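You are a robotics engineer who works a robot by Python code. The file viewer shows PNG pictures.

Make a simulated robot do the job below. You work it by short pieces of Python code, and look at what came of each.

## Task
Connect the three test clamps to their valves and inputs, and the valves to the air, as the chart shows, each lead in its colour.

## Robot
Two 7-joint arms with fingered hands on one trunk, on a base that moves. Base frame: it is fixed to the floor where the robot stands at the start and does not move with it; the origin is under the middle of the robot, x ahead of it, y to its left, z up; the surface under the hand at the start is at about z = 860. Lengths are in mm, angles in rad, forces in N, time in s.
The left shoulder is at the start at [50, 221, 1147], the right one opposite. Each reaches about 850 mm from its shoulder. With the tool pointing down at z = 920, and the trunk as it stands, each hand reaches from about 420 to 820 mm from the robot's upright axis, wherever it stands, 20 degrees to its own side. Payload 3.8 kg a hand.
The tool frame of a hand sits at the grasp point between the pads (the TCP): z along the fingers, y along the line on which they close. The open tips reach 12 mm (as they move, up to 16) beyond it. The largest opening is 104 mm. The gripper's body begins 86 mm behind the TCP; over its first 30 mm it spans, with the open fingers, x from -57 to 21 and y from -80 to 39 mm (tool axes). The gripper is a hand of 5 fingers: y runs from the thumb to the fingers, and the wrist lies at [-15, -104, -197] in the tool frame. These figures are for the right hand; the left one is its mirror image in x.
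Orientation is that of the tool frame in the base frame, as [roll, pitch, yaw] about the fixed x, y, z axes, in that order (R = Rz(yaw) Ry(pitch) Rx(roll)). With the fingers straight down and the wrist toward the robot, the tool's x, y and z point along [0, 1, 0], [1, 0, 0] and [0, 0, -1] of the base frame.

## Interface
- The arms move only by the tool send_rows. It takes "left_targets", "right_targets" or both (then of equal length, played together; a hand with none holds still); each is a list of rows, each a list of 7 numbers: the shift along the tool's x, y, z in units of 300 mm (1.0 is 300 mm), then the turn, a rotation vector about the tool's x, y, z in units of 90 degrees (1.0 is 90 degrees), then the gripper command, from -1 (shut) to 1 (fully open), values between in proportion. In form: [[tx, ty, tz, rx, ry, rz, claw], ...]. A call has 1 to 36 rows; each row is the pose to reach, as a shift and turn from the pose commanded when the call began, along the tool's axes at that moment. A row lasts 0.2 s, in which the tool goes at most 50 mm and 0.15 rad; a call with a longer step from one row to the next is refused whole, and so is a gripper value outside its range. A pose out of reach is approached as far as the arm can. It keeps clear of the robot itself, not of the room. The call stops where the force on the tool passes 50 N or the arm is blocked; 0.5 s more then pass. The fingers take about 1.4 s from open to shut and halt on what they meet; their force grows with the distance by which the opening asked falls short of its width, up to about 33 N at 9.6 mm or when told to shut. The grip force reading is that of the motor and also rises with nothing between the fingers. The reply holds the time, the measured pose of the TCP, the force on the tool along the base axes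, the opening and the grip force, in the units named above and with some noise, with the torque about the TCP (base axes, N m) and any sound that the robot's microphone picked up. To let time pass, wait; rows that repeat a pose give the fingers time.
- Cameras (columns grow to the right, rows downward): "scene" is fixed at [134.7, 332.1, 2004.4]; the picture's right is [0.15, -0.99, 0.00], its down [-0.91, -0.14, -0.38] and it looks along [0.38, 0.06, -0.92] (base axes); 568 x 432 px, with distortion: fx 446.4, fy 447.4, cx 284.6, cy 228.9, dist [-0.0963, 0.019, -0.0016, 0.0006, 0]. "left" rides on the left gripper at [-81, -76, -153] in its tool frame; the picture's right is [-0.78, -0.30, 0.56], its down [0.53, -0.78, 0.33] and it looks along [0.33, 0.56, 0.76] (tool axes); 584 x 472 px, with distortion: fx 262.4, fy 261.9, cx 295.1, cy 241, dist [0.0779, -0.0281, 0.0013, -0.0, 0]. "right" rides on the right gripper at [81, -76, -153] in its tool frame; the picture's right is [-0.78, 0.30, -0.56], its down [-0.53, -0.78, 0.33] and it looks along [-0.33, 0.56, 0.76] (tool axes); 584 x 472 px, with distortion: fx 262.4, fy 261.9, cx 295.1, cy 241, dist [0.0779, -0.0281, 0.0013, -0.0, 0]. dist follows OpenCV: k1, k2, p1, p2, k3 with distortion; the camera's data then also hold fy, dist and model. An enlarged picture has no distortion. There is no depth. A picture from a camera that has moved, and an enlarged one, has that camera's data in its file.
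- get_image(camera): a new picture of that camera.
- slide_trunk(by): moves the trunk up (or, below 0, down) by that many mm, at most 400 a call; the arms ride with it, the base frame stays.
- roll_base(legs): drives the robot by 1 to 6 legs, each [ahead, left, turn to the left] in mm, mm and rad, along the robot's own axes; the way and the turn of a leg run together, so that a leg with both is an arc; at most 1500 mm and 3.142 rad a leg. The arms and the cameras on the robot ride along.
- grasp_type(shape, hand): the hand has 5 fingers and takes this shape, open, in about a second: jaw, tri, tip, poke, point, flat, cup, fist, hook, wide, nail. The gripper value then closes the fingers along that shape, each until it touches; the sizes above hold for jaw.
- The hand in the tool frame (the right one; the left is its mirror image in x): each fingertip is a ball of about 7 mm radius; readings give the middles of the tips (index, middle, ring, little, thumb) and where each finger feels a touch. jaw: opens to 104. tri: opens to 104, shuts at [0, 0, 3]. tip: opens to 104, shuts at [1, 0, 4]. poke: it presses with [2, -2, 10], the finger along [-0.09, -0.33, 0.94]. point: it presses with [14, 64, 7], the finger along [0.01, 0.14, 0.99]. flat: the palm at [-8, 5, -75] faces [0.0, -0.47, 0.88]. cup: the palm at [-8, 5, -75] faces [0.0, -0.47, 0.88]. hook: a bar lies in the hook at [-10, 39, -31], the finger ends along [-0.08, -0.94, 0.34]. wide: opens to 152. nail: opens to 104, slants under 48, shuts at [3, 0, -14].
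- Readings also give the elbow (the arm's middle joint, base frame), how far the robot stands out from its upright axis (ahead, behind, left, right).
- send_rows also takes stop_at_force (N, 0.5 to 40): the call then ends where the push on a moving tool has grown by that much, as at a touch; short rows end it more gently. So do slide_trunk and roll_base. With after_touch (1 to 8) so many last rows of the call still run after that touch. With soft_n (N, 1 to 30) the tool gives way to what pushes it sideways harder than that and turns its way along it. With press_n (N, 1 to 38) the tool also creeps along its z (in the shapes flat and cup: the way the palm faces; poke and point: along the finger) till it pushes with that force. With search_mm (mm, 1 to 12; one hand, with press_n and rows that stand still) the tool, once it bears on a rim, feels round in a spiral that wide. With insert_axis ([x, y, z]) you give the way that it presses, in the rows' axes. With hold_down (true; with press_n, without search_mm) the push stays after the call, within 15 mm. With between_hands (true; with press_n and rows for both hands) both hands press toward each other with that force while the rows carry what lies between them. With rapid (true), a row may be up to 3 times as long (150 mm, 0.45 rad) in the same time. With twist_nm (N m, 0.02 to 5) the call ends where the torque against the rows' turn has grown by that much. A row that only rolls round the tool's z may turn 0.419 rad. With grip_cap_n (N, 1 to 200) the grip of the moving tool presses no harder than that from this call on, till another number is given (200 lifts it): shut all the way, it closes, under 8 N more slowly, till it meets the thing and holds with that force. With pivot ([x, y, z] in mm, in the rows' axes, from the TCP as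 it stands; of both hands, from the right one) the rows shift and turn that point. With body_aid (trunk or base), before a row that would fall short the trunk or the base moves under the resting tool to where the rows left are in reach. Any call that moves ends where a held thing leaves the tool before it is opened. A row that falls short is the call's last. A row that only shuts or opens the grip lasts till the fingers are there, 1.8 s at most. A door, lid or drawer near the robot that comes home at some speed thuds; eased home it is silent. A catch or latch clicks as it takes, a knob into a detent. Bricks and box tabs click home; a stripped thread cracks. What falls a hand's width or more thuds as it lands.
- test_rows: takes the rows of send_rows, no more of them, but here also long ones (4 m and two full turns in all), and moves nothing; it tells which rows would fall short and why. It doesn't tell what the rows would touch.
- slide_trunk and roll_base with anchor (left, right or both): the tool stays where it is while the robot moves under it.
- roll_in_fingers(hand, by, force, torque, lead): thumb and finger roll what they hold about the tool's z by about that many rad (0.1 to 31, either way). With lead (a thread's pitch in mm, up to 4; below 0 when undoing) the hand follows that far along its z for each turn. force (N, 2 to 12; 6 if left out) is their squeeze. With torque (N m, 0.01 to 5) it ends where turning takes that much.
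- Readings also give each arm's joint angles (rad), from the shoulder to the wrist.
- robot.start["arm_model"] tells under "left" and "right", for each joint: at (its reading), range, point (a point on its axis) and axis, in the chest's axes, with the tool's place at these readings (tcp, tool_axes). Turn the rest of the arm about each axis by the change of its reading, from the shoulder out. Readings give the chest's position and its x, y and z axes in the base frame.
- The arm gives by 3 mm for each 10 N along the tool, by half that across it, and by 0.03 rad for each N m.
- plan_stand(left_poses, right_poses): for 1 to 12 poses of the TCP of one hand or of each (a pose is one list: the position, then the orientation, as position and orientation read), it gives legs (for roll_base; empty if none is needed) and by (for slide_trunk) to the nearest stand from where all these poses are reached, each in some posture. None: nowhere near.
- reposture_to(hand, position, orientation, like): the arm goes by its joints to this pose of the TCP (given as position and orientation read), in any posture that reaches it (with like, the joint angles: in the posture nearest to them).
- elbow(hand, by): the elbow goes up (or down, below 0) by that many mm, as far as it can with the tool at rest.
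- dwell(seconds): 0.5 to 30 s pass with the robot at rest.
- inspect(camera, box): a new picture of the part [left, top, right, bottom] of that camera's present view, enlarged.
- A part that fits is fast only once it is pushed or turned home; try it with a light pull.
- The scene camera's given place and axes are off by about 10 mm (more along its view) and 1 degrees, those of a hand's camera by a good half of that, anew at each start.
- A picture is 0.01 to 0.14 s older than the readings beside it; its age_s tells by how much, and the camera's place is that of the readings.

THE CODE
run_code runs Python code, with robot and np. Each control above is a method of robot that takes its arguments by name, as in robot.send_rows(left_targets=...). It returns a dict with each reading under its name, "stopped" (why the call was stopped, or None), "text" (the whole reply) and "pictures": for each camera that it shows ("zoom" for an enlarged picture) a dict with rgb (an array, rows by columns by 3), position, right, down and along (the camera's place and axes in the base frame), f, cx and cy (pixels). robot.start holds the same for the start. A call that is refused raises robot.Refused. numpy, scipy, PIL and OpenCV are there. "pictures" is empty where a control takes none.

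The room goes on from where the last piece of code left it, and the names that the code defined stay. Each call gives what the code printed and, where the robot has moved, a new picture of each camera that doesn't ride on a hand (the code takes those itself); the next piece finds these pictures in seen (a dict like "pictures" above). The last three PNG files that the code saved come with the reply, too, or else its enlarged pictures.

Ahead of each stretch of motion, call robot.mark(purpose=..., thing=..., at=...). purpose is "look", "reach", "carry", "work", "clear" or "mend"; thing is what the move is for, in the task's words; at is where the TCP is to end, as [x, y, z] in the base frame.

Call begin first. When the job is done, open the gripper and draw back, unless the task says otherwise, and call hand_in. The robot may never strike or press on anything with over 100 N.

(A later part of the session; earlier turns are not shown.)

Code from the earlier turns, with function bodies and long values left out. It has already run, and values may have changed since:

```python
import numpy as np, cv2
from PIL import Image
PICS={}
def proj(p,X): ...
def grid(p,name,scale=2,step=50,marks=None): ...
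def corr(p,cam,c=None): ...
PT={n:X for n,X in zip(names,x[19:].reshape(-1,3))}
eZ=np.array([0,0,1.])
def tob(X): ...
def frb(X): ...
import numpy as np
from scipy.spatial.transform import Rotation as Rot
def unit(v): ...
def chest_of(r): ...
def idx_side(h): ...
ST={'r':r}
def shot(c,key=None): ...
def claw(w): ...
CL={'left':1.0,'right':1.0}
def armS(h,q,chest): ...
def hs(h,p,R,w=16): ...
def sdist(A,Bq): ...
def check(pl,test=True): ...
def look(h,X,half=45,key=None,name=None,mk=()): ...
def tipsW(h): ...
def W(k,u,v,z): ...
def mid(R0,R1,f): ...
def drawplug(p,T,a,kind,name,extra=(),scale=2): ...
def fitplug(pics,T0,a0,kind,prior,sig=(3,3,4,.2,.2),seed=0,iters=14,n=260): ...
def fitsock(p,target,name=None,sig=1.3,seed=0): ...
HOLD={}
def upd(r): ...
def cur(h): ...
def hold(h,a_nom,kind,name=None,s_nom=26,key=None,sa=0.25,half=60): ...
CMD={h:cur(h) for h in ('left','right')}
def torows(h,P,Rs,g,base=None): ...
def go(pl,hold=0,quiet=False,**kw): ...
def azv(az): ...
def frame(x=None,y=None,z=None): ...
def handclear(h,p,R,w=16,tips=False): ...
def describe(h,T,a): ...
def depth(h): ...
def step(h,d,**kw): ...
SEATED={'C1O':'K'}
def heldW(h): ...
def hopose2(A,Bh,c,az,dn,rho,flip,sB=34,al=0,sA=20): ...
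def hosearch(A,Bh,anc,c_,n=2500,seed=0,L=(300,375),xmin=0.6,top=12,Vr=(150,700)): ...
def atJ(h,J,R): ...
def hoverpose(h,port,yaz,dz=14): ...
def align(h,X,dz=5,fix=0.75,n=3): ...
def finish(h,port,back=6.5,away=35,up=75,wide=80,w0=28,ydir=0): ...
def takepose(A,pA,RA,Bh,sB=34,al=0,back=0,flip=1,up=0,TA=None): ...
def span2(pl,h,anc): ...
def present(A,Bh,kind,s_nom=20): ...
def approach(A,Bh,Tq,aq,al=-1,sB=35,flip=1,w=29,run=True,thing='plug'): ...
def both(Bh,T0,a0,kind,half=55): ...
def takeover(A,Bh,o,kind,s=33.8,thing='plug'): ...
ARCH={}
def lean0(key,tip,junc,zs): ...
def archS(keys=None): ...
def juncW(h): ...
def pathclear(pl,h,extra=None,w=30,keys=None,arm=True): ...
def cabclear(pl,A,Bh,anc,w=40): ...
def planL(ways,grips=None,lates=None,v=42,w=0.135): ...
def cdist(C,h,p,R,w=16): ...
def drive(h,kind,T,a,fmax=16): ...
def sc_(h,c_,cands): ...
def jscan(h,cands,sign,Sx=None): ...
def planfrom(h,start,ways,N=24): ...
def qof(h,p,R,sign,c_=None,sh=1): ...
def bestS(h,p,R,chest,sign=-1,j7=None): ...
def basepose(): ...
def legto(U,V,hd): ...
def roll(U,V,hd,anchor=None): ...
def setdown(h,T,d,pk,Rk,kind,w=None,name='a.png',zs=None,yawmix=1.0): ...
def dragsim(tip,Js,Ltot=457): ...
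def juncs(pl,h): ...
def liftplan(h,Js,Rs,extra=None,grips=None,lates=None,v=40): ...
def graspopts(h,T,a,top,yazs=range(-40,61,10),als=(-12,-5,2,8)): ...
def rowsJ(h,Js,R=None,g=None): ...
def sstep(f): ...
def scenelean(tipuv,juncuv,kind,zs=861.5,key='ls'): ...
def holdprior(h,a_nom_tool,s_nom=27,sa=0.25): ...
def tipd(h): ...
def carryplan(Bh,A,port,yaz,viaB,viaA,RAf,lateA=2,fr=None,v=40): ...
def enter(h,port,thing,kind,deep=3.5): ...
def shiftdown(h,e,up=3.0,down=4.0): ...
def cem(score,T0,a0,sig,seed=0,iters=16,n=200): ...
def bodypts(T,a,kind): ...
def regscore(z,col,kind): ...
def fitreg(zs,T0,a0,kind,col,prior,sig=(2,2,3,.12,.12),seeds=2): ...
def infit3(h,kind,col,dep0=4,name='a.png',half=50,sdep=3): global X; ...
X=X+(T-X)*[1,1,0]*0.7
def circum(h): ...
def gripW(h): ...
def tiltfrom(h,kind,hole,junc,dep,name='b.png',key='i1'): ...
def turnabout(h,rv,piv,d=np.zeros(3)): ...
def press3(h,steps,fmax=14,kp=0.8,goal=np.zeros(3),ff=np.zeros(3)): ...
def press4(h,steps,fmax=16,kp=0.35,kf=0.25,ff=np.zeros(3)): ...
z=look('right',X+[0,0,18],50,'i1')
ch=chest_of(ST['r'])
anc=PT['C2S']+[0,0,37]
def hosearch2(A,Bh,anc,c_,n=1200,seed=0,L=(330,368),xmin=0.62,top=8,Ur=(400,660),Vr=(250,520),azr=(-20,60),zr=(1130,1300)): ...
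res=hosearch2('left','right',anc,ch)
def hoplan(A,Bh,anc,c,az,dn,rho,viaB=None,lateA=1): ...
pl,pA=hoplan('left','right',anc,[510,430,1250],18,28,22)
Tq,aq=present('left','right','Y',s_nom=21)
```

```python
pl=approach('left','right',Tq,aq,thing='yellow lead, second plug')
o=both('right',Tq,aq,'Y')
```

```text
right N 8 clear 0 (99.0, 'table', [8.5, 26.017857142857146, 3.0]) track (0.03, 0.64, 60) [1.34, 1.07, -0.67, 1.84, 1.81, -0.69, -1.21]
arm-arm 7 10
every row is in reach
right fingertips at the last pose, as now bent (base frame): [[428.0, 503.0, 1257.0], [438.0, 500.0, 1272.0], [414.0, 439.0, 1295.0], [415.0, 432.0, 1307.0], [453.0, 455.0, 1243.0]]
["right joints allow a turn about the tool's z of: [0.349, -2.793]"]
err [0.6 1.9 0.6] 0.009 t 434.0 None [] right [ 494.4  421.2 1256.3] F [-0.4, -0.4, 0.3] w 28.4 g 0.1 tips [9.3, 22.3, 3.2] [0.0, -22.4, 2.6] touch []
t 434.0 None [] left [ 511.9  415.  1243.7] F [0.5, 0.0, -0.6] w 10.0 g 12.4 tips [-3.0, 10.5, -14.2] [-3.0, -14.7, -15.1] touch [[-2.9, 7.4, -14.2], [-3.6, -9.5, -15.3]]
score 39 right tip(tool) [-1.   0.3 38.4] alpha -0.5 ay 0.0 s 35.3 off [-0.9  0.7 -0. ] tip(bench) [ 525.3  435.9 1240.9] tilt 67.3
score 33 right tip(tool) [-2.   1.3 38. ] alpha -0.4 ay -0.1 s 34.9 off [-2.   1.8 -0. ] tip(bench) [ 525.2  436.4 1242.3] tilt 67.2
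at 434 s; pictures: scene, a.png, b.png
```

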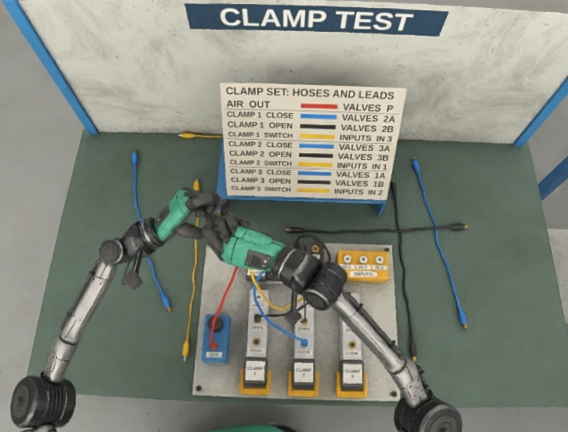

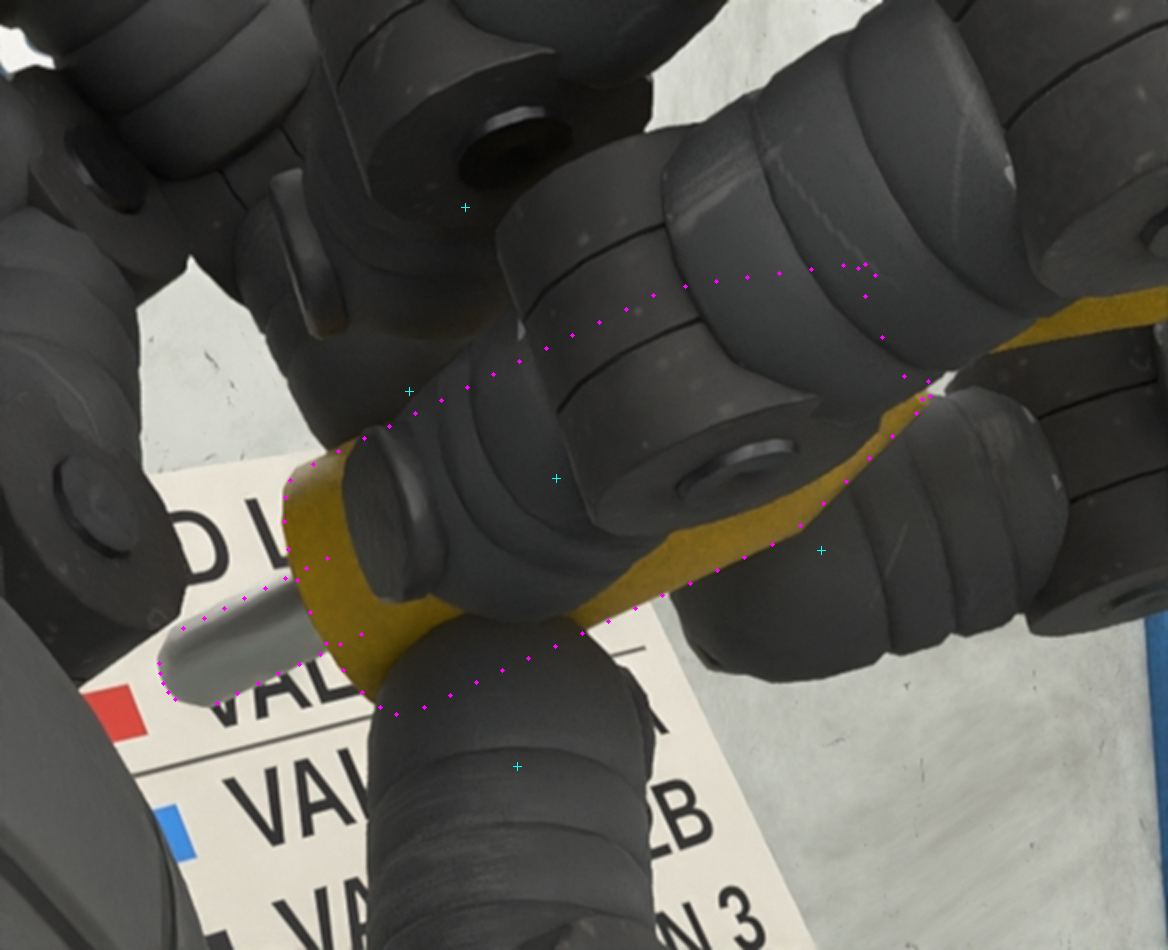

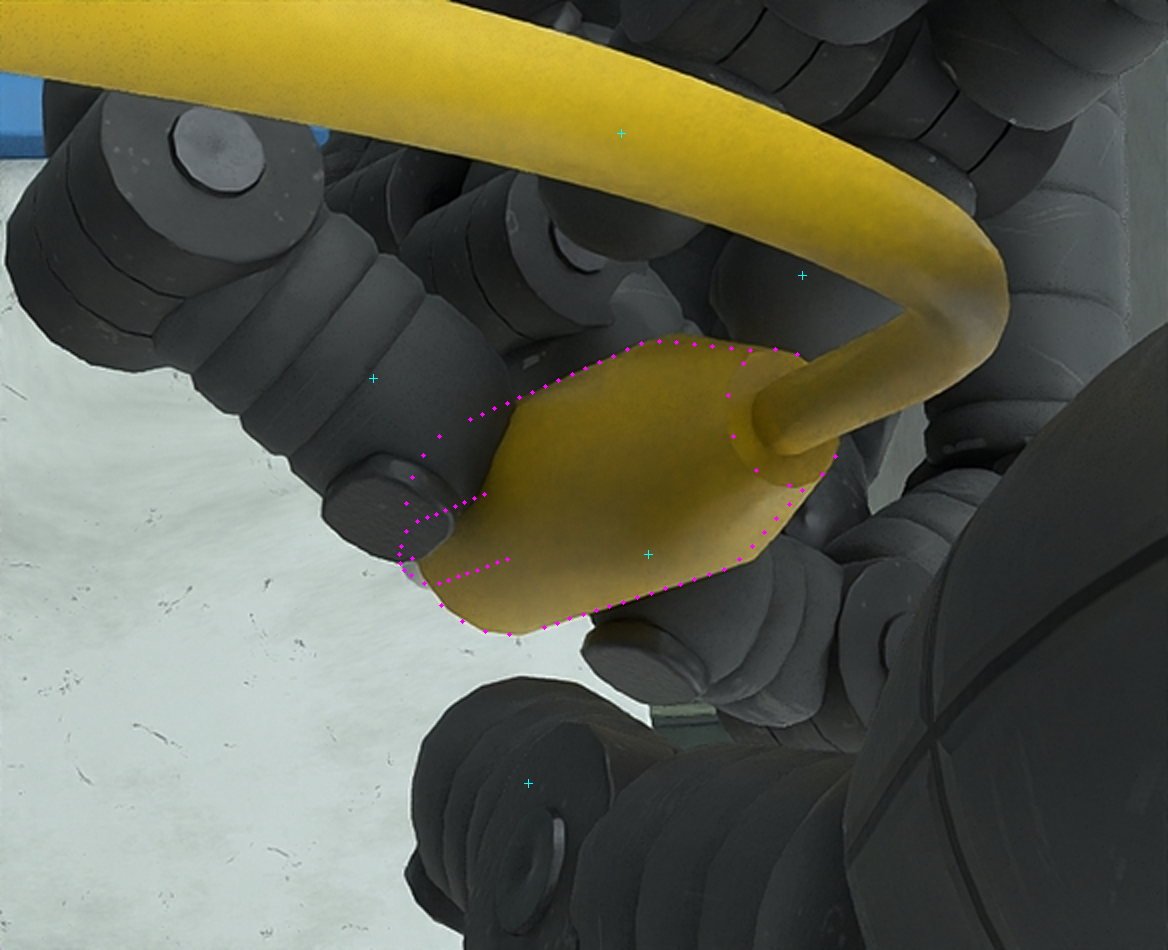

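```python
R=cur('right')[1]; o2={k:(v[0]+R@[0.6,0,0],v[1]) for k,v in o.items()}
ok=takeover('left','right',o2,'Y',s=33.0,thing='yellow lead, second plug'); print(ok)
hold('right',HOLD['right'][1],'Y','a.png',s_nom=33); print(circum('right'),tipd('right'))
for y in (10,25,40,55):
    p,R=hoverpose('right','IN1',y); print(y,bestS('right',p,R,ch),[cdist(ARCH[k],'right',p-[0,0,27],R) for k in ARCH],handclear('right',p-[0,0,27],R,16)[:2])
```

```text
corr [-0.9  0.   2.1]
["right joints allow a turn about the tool's z of: [0.349, -2.793]"]
err [0.6 2.4 1.4] 0.006 t 434.9 None [] right [ 496.1  421.6 1255.3] F [0.1, -0.5, 0.0] w 28.4 g 0.0 tips [9.3, 22.3, 3.2] [0.0, -22.4, 2.6] touch []
   moved [ 2.1  0.2 -1. ]
t 436.2 None [] right [ 496.3  421.6 1255.2] F [0.5, 1.5, 0.7] w 7.3 g 12.0 tips [9.0, 12.9, 4.2] [0.2, -12.2, 2.8] touch [[6.1, 8.3, 3.9], [-6.2, 6.4, 5.1], [0.5, -5.6, 4.0]]
t 436.2 None [] left [ 512.   415.8 1243.3] F [0.2, 0.2, -0.3] w 9.6 g 11.9 tips [-3.0, 10.5, -14.2] [-3.0, -14.7, -15.1] touch [[-3.4, 6.9, -14.3], [-3.7, -8.4, -14.1]]
t 437.8 None [] left [ 512.1  416.1 1243.4] F [-0.6, -0.1, -0.1] w 29.7 g 0.0 tips [-2.2, 22.5, -13.5] [-2.1, -23.3, -14.7] touch []
t 437.8 None [] right [ 496.2  421.6 1255.1] F [-0.4, -0.2, 1.0] w 5.5 g 12.5 tips [9.0, 12.9, 4.2] [-0.4, -10.9, 3.0] touch [[5.6, 7.9, 4.1], [-5.0, 6.4, 5.5], [-0.3, -5.5, 3.2]]
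right tip(tool) [-0.7  1.7 35.8] alpha -0.2 ay 0.0 s 32.3 off [-0.4  1.8 -0. ] tip(bench) [ 524.9  436.3 1241.1] tilt 67.3
True
score 26 right tip(tool) [ 1.2 -0.5 32.2] alpha 0.1 ay -1.5 s 28.7 off [1.3 0.3 0. ] tip(bench) [ 521.6  433.3 1240. ] tilt 66.3
(array([2.3, 1.8, 3.7]), np.float64(12.968739057587364)) [14.9 12.9 11.3]
10 (1.0, array([ 1.6,  1.3, -1.5,  1.5,  1.4, -1. ,  0.3])) [159, 74, 41] (12.1, 'in')
25 (1.05, array([ 1.7,  1.3, -1.5,  1.4,  1.7, -0.9, -0.2])) [190, 66, 36] (12.1, 'in')
40 (0.89, array([ 1.5,  1.2, -1.2,  1.2,  1.8, -1.1, -0.6])) [193, 59, 28] (12.1, 'in')
55 (0.69, array([ 1.3,  1.1, -0.9,  1. ,  1.8, -1.3, -0.9])) [188, 51, 21] (12.1, 'in')
at 438 s; pictures: scene, a.png
```

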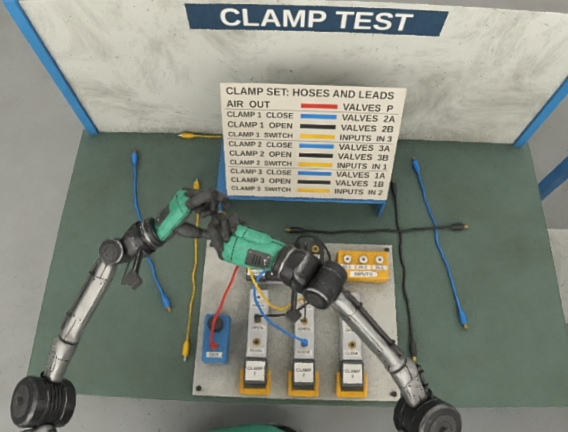

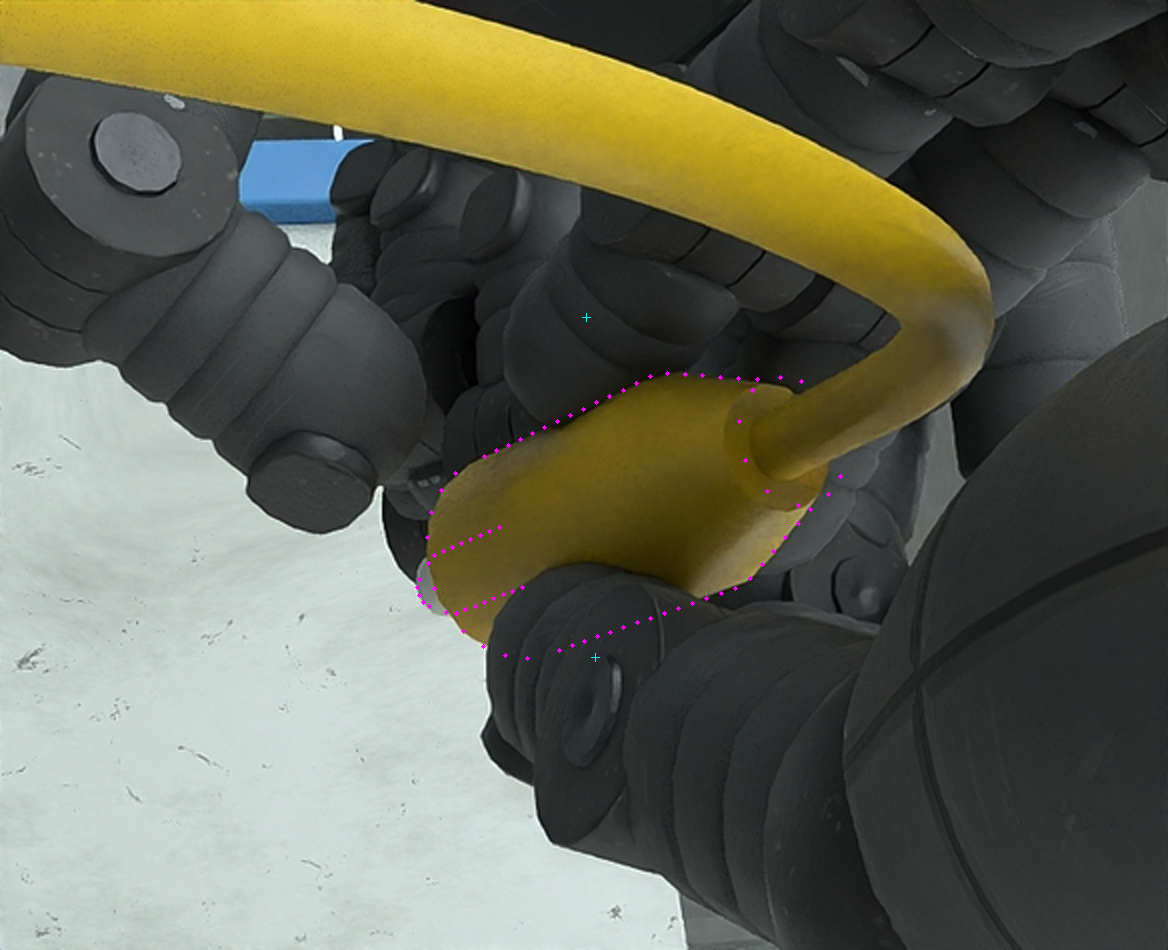

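```python
def hold2(A,Bh,kind,n=2):
    out=[]
    for i in range(n):
        T,a=heldW(Bh) if i==0 else (T,a); Z=[look(h,T-a*22,55,'z'+h) for h in (A,Bh)]
        T,a,sc,sd=fitplug(Z,T,a,kind,lambda T_,a_:list((T_-T)/4),sig=(2,2,3,.08,.08),seed=i); pB=Z[1]
        q=corr(pB,Bh); print('score %.0f'%sc,end=' '); out.append(describe(Bh,T,a))
    drawplug(Z[0],T,a,kind,'a.png'); drawplug(Z[1],T,a,kind,'b.png')
    HOLD[Bh]=(np.mean([o_[0] for o_ in out],0),unit(np.mean([o_[1] for o_ in out],0)))
hold2('left','right','Y'); print(tipd('right'))
def portplan(Bh,A,port,yaz,via,pA2,RA2=None,fr=(0.45,0.92),gA=None):
    pR,RR=CMD[Bh]; pL,RL=CMD[A]; aw=heldW(Bh)[1]; pH,RH=hoverpose(Bh,port,yaz)
    pl=planL({Bh:[(pR-aw*20,RR),(pR-aw*40,RR)]+[(frb(x),mid(RR,RH,f)) for x,f in zip(via,fr)]+[(pH,RH)],A:[(pL-RL[:,2]*40,RL),(frb(pA2),RL if RA2 is None else RA2)]},{A:gA} if gA else None,{A:3},v=40)
    check(pl); print(span2(pl,Bh,anc)); print([round(sdist(hs(Bh,p_,R_,16),hs(A,q_,S_,30))) for p_,R_,q_,S_ in zip(pl[Bh][0],pl[Bh][1].as_matrix(),pl[A][0],pl[A][1].as_matrix())]); pathclear(pl,Bh,None,16,arm=False)
    return pl,pH
RL=cur('left')[1]
pl,pH=portplan('right','left','IN1',30,[[500,270,1210],[540,165,1070]],[470,620,1200],mid(RL,frame(z=-eZ,y=azv(-30)),0.35))
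```

```text
score 72 right tip(tool) [ 0.2  0.9 35.8] alpha 1.0 ay -1.5 s 32.2 off [-0.3  1.8  0.1] tip(bench) [ 524.7  435.8 1240.1] tilt 65.5
score 72 right tip(tool) [ 0.2  0.9 35.7] alpha 1.1 ay -1.4 s 32.2 off [-0.3  1.8  0. ] tip(bench) [ 524.7  435.8 1240.1] tilt 65.5
[14.6 10.8 12.7]
left N 17 clear 0 (99.0, 'table', [-2.0, 22.0, -14.0]) track (0.1, 0.4, 69) [1.63, 0.68, -1.1, 1.34, 2.25, -0.83, -0.35]
right N 17 clear 16 (42.6, 'in', [0.0, -15.0, 3.0]) track (0.23, 0.59, 78) [1.46, 1.27, -1.21, 1.37, 1.63, -1.02, -0.29]
arm-arm 0 15
every row is in reach
left fingertips at the last pose, as now bent (base frame): [[405.0, 672.0, 1225.0], [386.0, 712.0, 1228.0], [393.0, 729.0, 1227.0], [397.0, 743.0, 1226.0], [372.0, 689.0, 1199.0]]
right fingertips at the last pose, as now bent (base frame): [[527.0, 230.0, 964.0], [536.0, 214.0, 964.0], [532.0, 192.0, 1034.0], [539.0, 183.0, 1040.0], [514.0, 209.0, 965.0]]
[348, 352, 334, 319, 305, 291, 278, 264, 250, 237, 224, 209, 192, 174, 161, 156, 154]
[15, 40, 48, 64, 89, 115, 146, 186, 228, 271, 314, 356, 378, 394, 407, 416, 419]
[[147, 99], [158, 99], [157, 99], [153, 99], [151, 99], [151, 99], [152, 99], [142, 99], [132, 99], [123, 99], [114, 99], [99, 99], [72, 99], [48, 99], [35, 73], [34, 50], [34, 43]]
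at 438 s; pictures: scene, a.png, b.png
```

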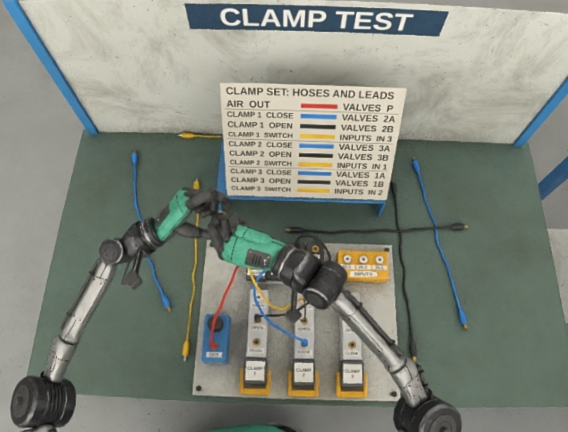

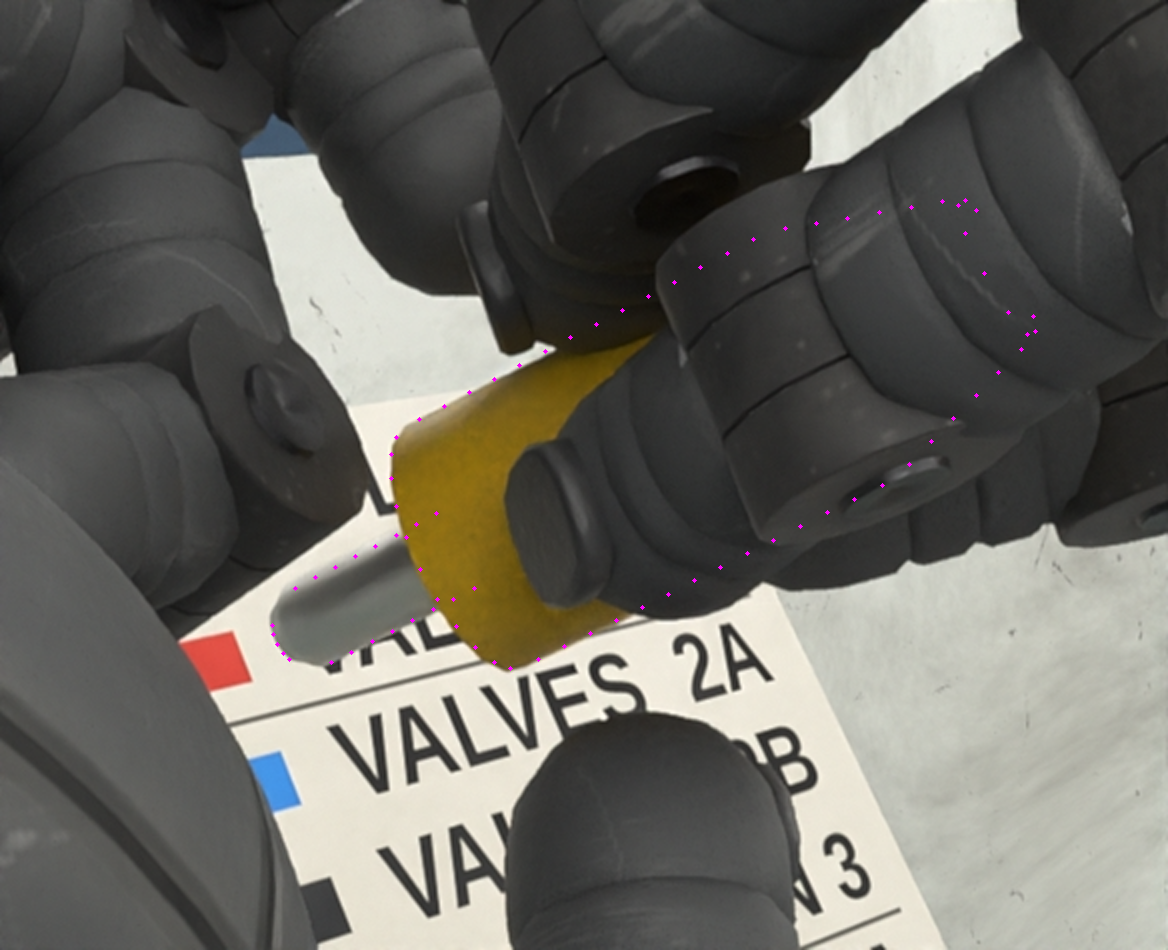

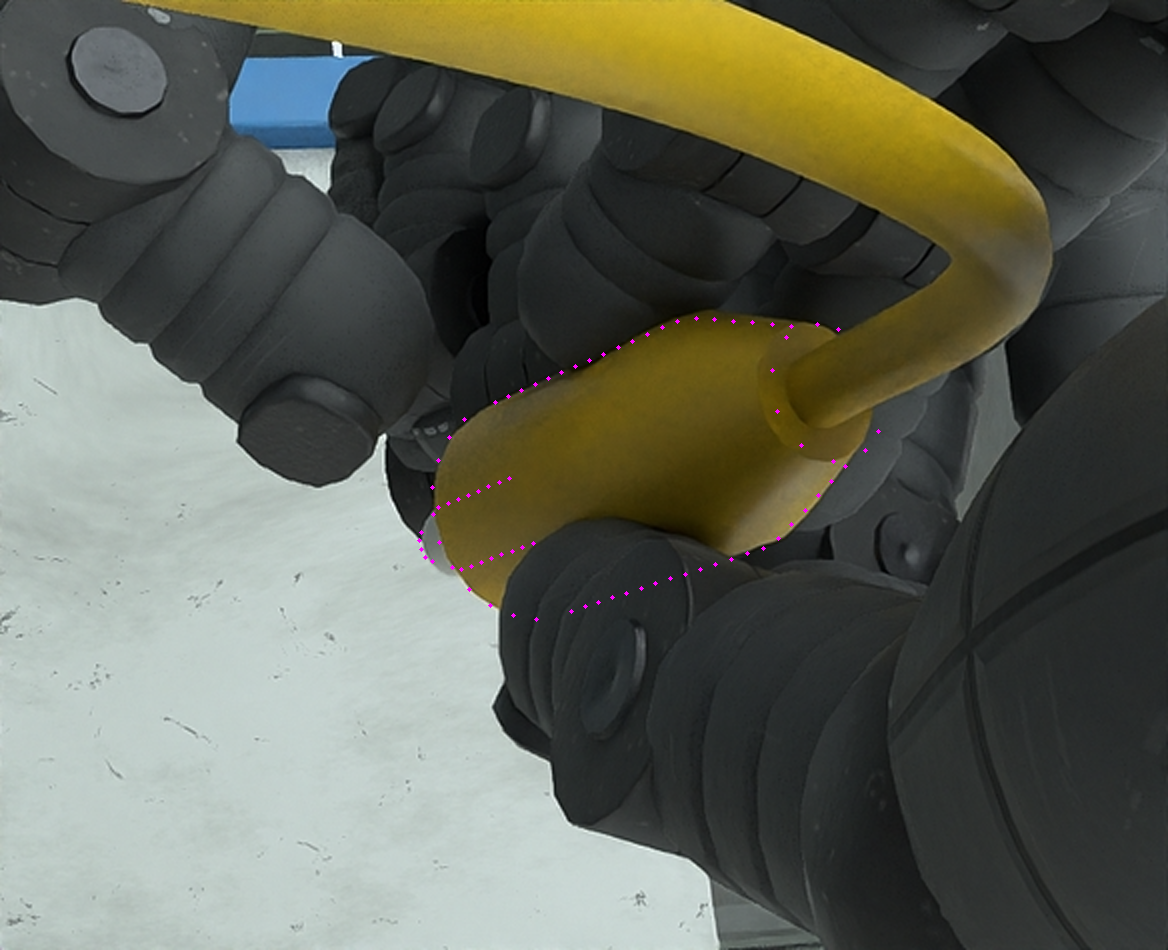

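```python
def survey2(h,port,kind,name='a.png',half=50,sz=0.5):
    p,R=cur(h); Tt,at=HOLD[h]; z=look(h,(2*(p+R@Tt)+PT[port]+p)/4,half,'last_'+h)
    def pr(T,a): e=R.T@(T-p)-Tt; c=e-25*(R.T@a-at); return [e[2]/sz,c[0]/1.5,c[1]/1.5]+list((R.T@a-at)/0.08)
    T,a,sc,sd=fitplug([z],p+R@Tt,R@at,kind,pr,sig=(1.5,1.5,1,.08,.08)); print('score %.0f'%sc,end=' ')
    HOLD[h]=describe(h,T,a); sh,uv=fitsock(z,port); X=PT[port]+sh; im=drawplug(z,T,a,kind,None)
    for u,v in uv: cv2.circle(im,(int(round((u+.5)*2-.5)),int(round((v+.5)*2-.5))),1,(0,255,255),-1)
    Image.fromarray(im).save(name); print('  socket shift',tob(sh),' tip-hole',tob(T-X),' axis',tob(a*100),'hole px',(proj(corr(z,h),X)[0]+.5)*2-.5); return T,a,X
robot.mark(purpose='carry',thing='yellow lead to input IN 1',at=pH.tolist())
go(pl,hold=1)
T,a,X=survey2('right','IN1','Y')
grid(shot('right','r'),'b.png')
```

```text
["left joints allow a turn about the tool's z of: [0.873, -2.443]", "right joints allow a turn about the tool's z of: [2.618, -0.873]"]
err [ 0.2  3.3 -0.7] 0.008 t 441.9 None [] right [544.9 148.6 970.1] F [-0.2, -0.5, -0.2] w 4.6 g 13.9 tips [10.2, 12.8, 5.2] [1.5, -9.4, 2.2] touch [[7.3, 9.2, 4.1], [-5.3, 5.0, 5.6], [2.5, -5.3, 2.5]]
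err [-0.9 -1.1 -0.4] 0.006 t 441.9 None [] left [ 472.6  620.5 1200.4] F [0.5, 0.6, 0.0] w 29.7 g 0.1 tips [-2.2, 22.5, -13.5] [-2.1, -23.3, -14.7] touch []
score 29 right tip(tool) [ 2.   0.9 35.7] alpha 1.2 ay -3.9 s 32.3 off [0.3 2.9 0.2] tip(bench) [544.8 150.5 933.9] tilt 2.4
  socket shift [-1.3 -2.2  0.5]  tip-hole [ 0.3  0.3 14.2]  axis [ -3.5  -2.3 -99.9] hole px [441.8 535.8]
at 442 s; pictures: scene, a.png, b.png
```

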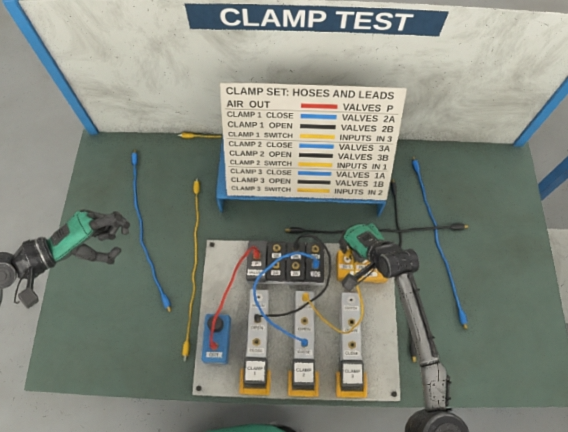

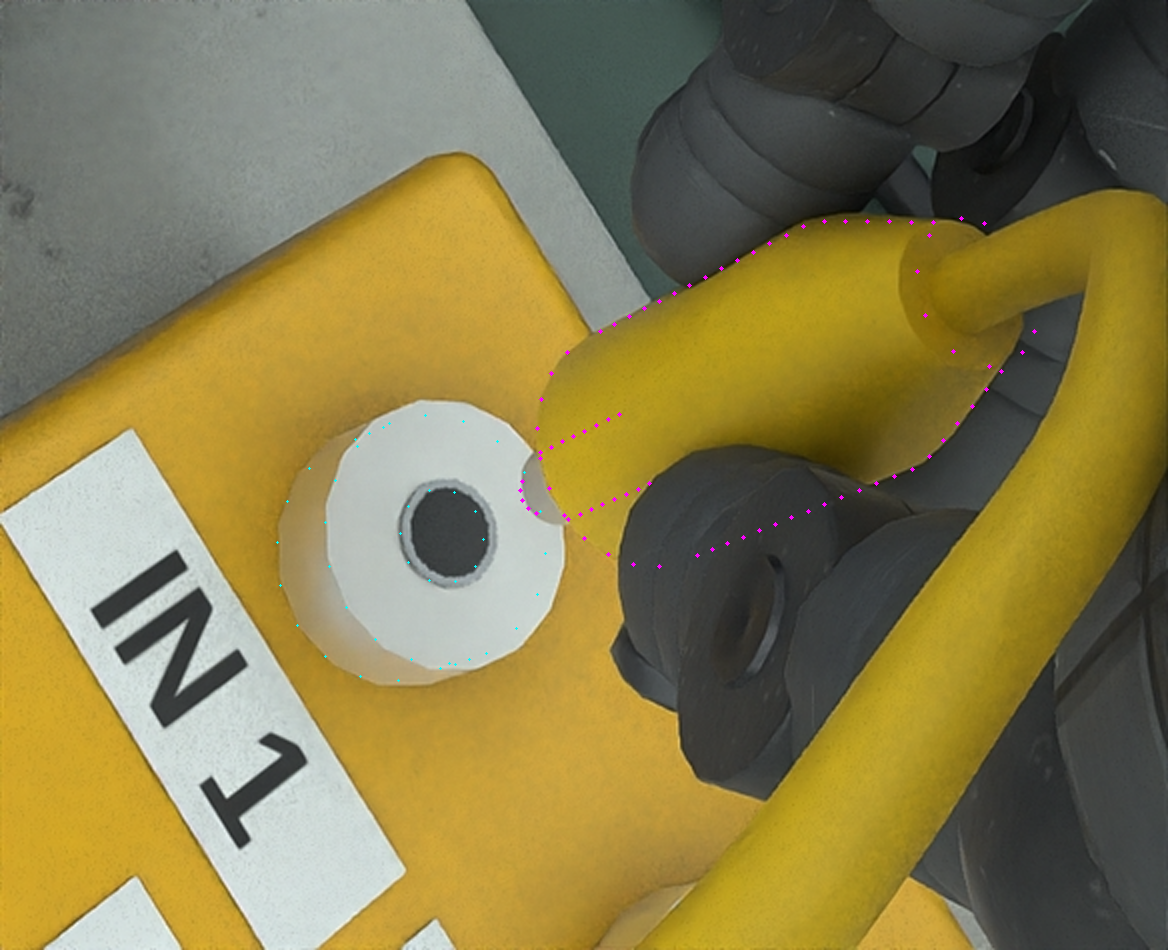

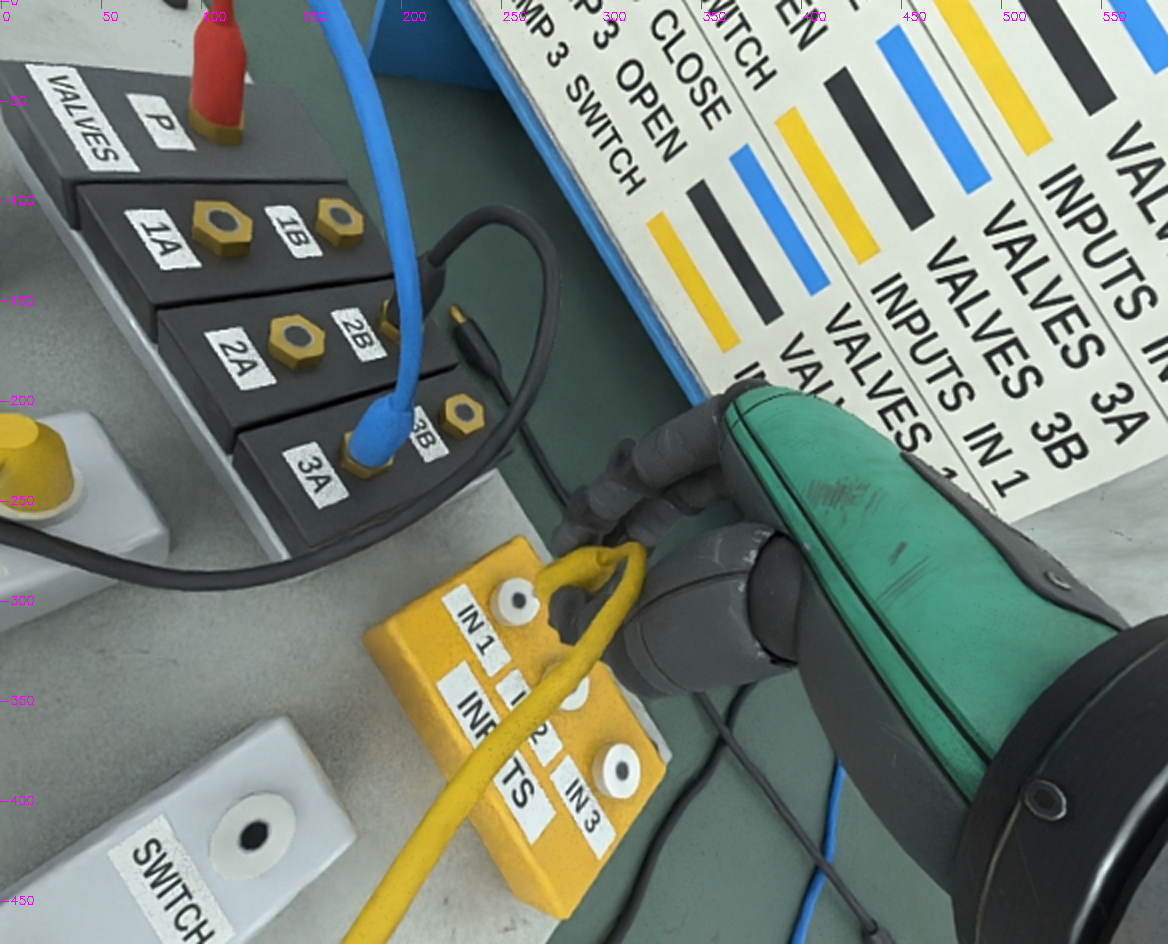

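```python
X=W('last_right',448,533,X[2])
def enter(h,port,thing,kind,deep=3.0):
    robot.mark(purpose='work',thing=thing,at=(X-[0,0,13.4]-cur(h)[1]@HOLD[h][0]).tolist())
    align(h,X,dz=4); e=frb(depth(h)); lat=-e*[1,1,0]*(0.5 if np.linalg.norm(e[:2])>0.6 else 0)
    if np.linalg.norm(e[:2])>1.8:
        step(h,lat); e=frb(depth(h)); lat=-e*[1,1,0]*(0.5 if np.linalg.norm(e[:2])>0.7 else 0)
    p,R=CMD[h]; dz=e[2]+deep; P=np.array([p+lat-eZ*dz*f for f in (0.3,0.65,1,1)])
    r=upd(robot.send_rows(**{h+'_targets':torows(h,P,Rot.from_matrix([R]*4),np.full(4,CL[h]))})); CMD[h]=(P[-1],R); print('tip',depth(h),'F',tob(r[h+'_ft_force']),'grip',tob(gripW(h)-X),circum(h))
    z=look(h,X+[0,0,18],50,'i1'); drawplug(z,*heldW(h),kind,'a.png',[X])
enter('right','IN1','yellow plug into input IN 1','Y')
```

```text
tip [0.8 0.9 3.5] F [-0.3  0.  -0.6] g 13.0 None
tip [-0.  -0.5 -5.8] F [-0.6  0.2  0.9] grip [ 3.8  0.9 28. ] (array([0.8, 6.8, 2.2]), np.float64(13.209398296715104))
at 444 s; pictures: scene, a.png
```

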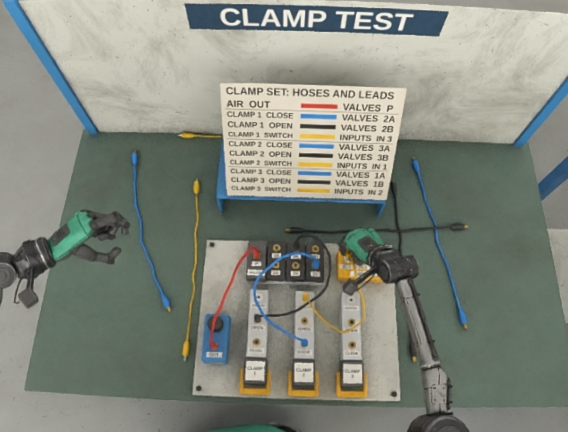

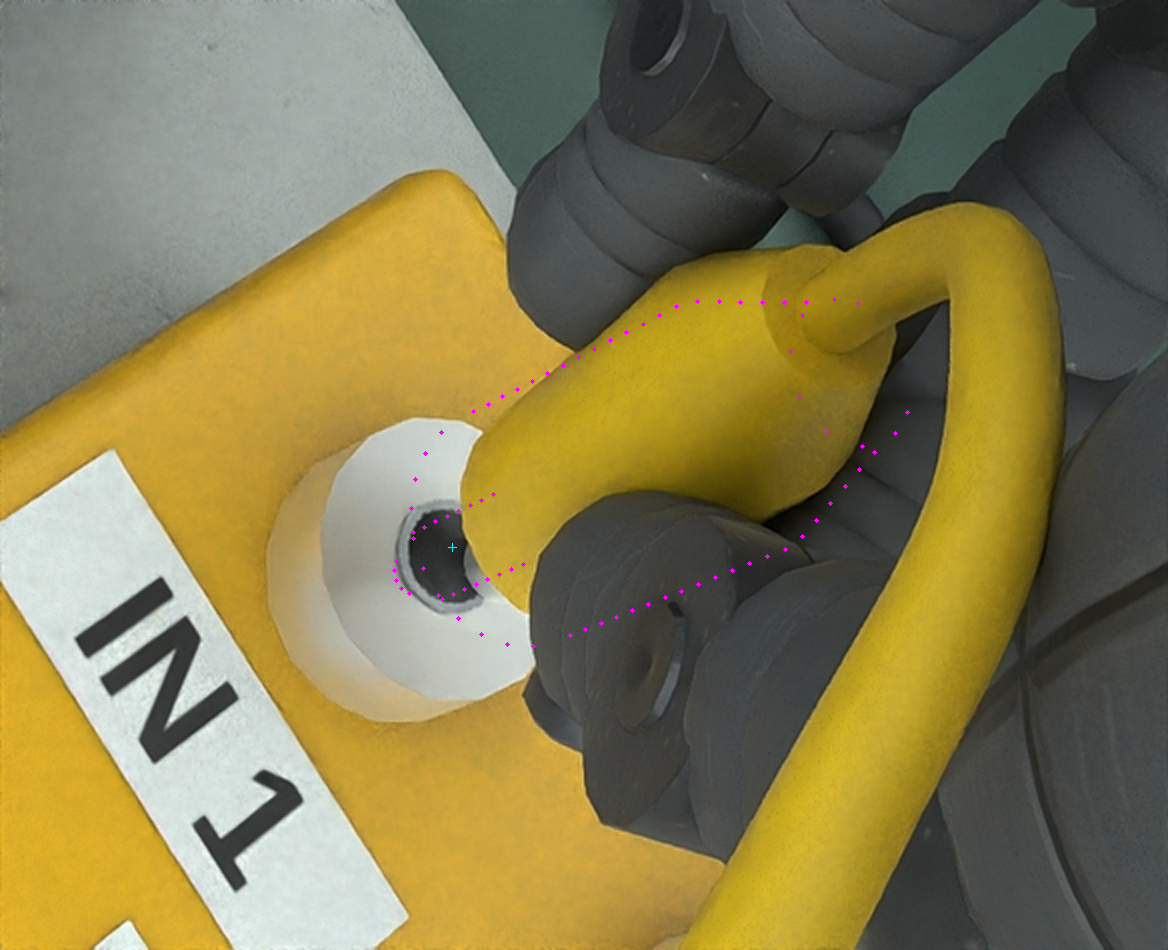

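```python
print(ST['r']['right_fingertips'],ST['r'].get('right_touch'),ST['r']['right_width'],ST['r']['right_grip_force'])
z=PICS['i1']; p,R=cur('right'); tw=tipsW('right')[[0,4]]
def pr(T,a):
    v=tw-T; d=np.linalg.norm(v-np.outer(v@a,a),axis=1); return [(d[0]-13)/1.0,(d[1]-12)/1.0,max(0,X[2]-T[2])/0.5]
T0,a0=lean0('i1',(500,565),(828,315),X[2]+0.5); print(tob(T0-X),tob(a0*100))
for sd_ in range(3):
    T,a,sc,sd=fitplug([z],T0,a0,'Y',pr,sig=(2,2,2,.1,.1),seed=sd_); print(round(sc),tob(T-X),tob(a*100))
describe('right',T,a); drawplug(z,T,a,'Y','a.png',list(tipsW('right')[[0,1,4]]))
z2=look('left',X+[0,0,20],25,'i2'); drawplug(z2,T,a,'Y','b.png')
```

```text
[[11.2, 14.9, 4.7], [-10.5, -0.1, 0.7], [-25.0, -4.0, -65.8], [-36.9, -5.7, -71.2], [0.7, -6.4, 1.3]] [[8.6, 12.2, 5.4], [-5.0, 4.5, 0.7], None, None, [-0.7, -1.6, 3.5]] 3.1 13.2
[ 2.2 -3.   0.5] [ 10.9 -13.5 -98.5]
25 [ 1.4 -3.3 -0.4] [  2.8 -14.5 -98.9]
25 [ 1.4 -3.3 -0.4] [  3.1 -14.5 -98.9]
25 [ 1.5 -3.3 -0.4] [  3.3 -14.4 -98.9]
right tip(tool) [-1.3  1.1 30.4] alpha -7.3 ay -5.8 s 28.2 off [1.7 3.4 0.6] tip(bench) [546.5 146.8 919.3] tilt 8.5
at 444 s; pictures: a.png, b.png
```

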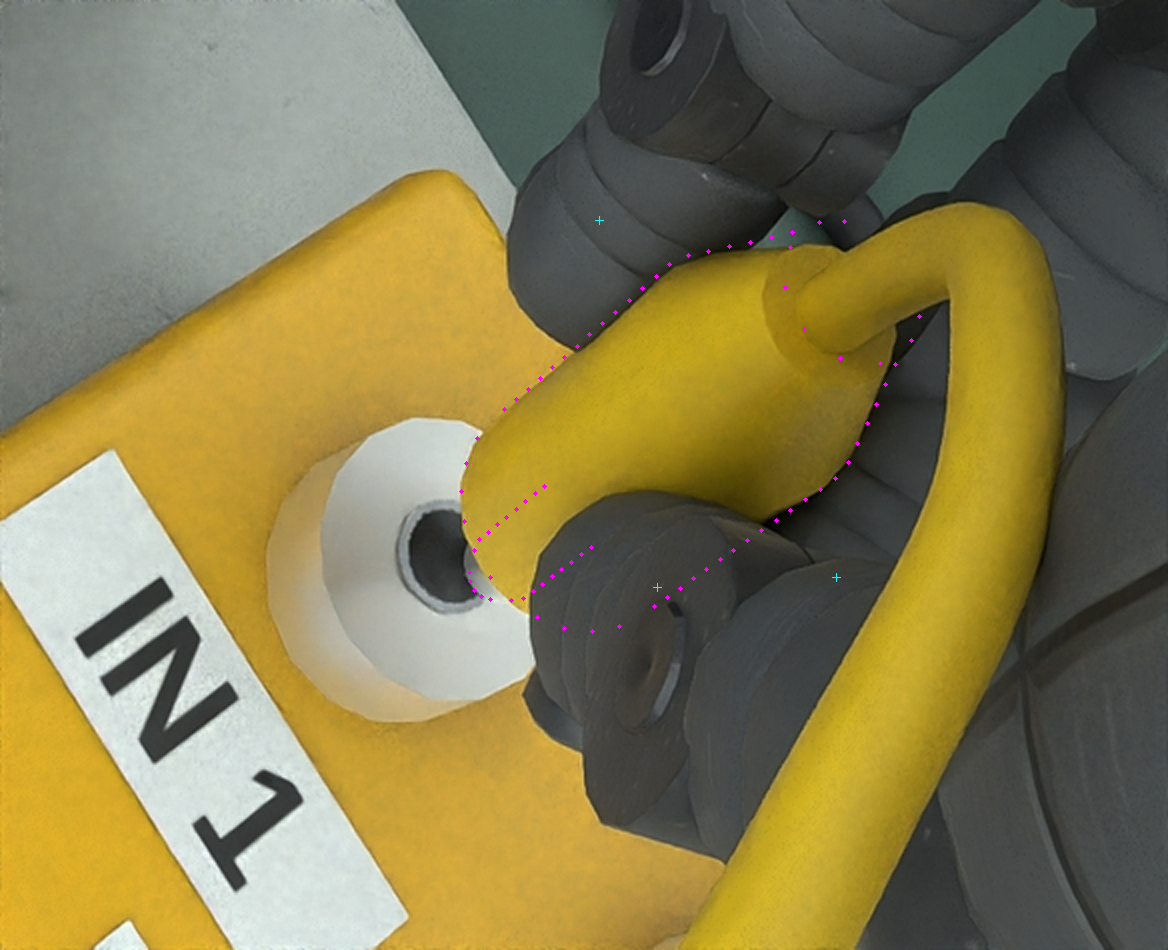

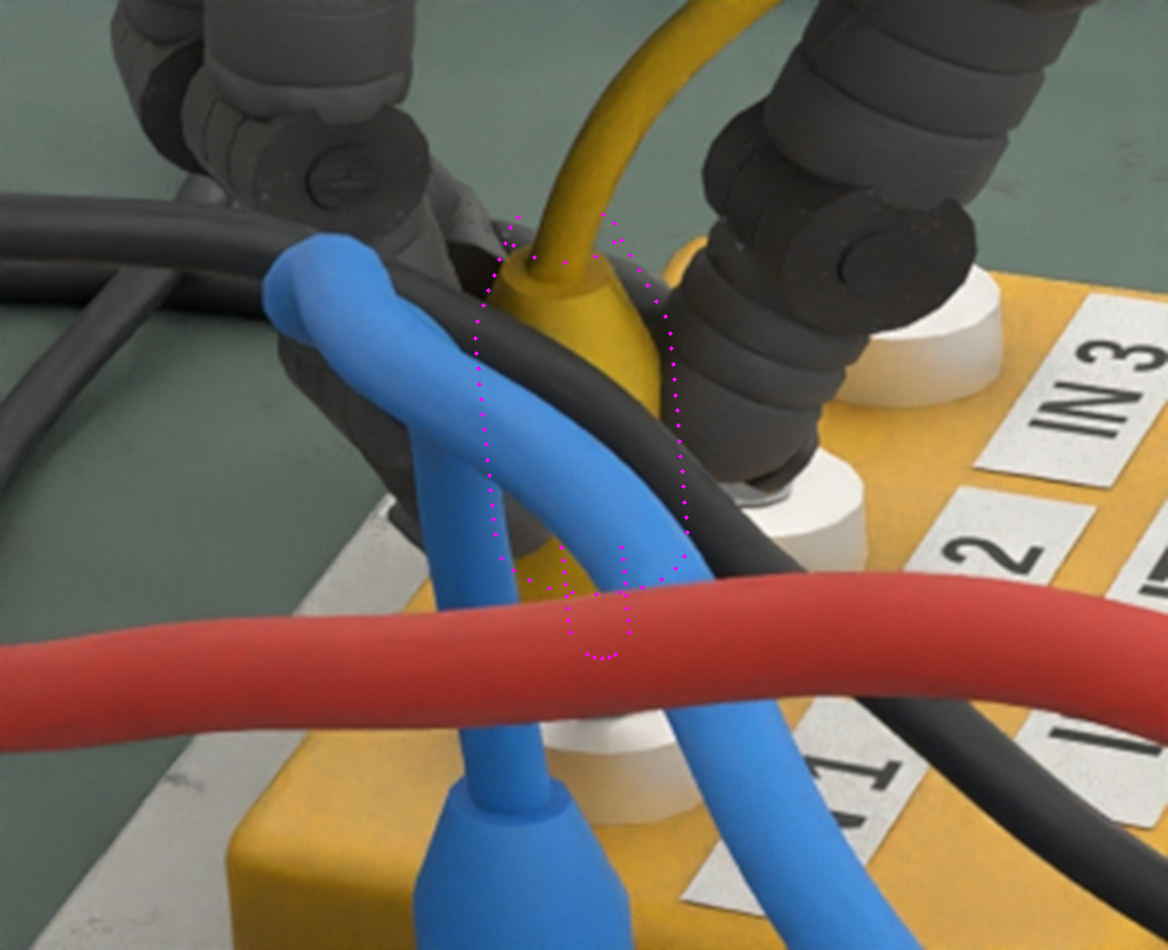

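```python
T=X+frb([1.8,-3.15,0]); a=unit(frb([7,-14,-98.7])); HOLD['right']=describe('right',T,a)
rv=np.cross(a,-eZ); rv=unit(rv)*np.arcsin(np.linalg.norm(rv))*0.95
robot.mark(purpose='mend',thing='yellow plug, beside input IN 1',at=(cur('right')[0]+[0,0,3]).tolist())
p,R=CMD['right']; P=[];Rs=[]
for f,u in ((0.15,2.5),(0.6,3),(1,2.5),(1,2.5)):
    Qf=Rot.from_rotvec(rv*f); P.append(T+Qf.apply(p-T)+f*(X-T)+eZ*u); Rs.append(Qf.as_matrix()@R)
r=upd(robot.send_rows(right_targets=torows('right',np.array(P),Rot.from_matrix(Rs),np.full(4,CL['right'])))); CMD['right']=(P[-1],Rs[-1]); print('tip',depth('right'),'F',tob(r['right_ft_force']),circum('right'))
z=look('right',X+[0,0,18],50,'i1'); drawplug(z,*heldW('right'),'Y','a.png',[X])
```

```text
right tip(tool) [-1.3  1.5 30. ] alpha -8.2 ay -3.8 s 27.9 off [2.1 2.8 0.5] tip(bench) [546.8 147.  919.7] tilt 9.0
tip [0.5 0.6 5. ] F [-0.3  0.1 -0.7] (array([0.8, 6.8, 2.2]), np.float64(13.209398296715104))
at 446 s; pictures: scene, a.png
```

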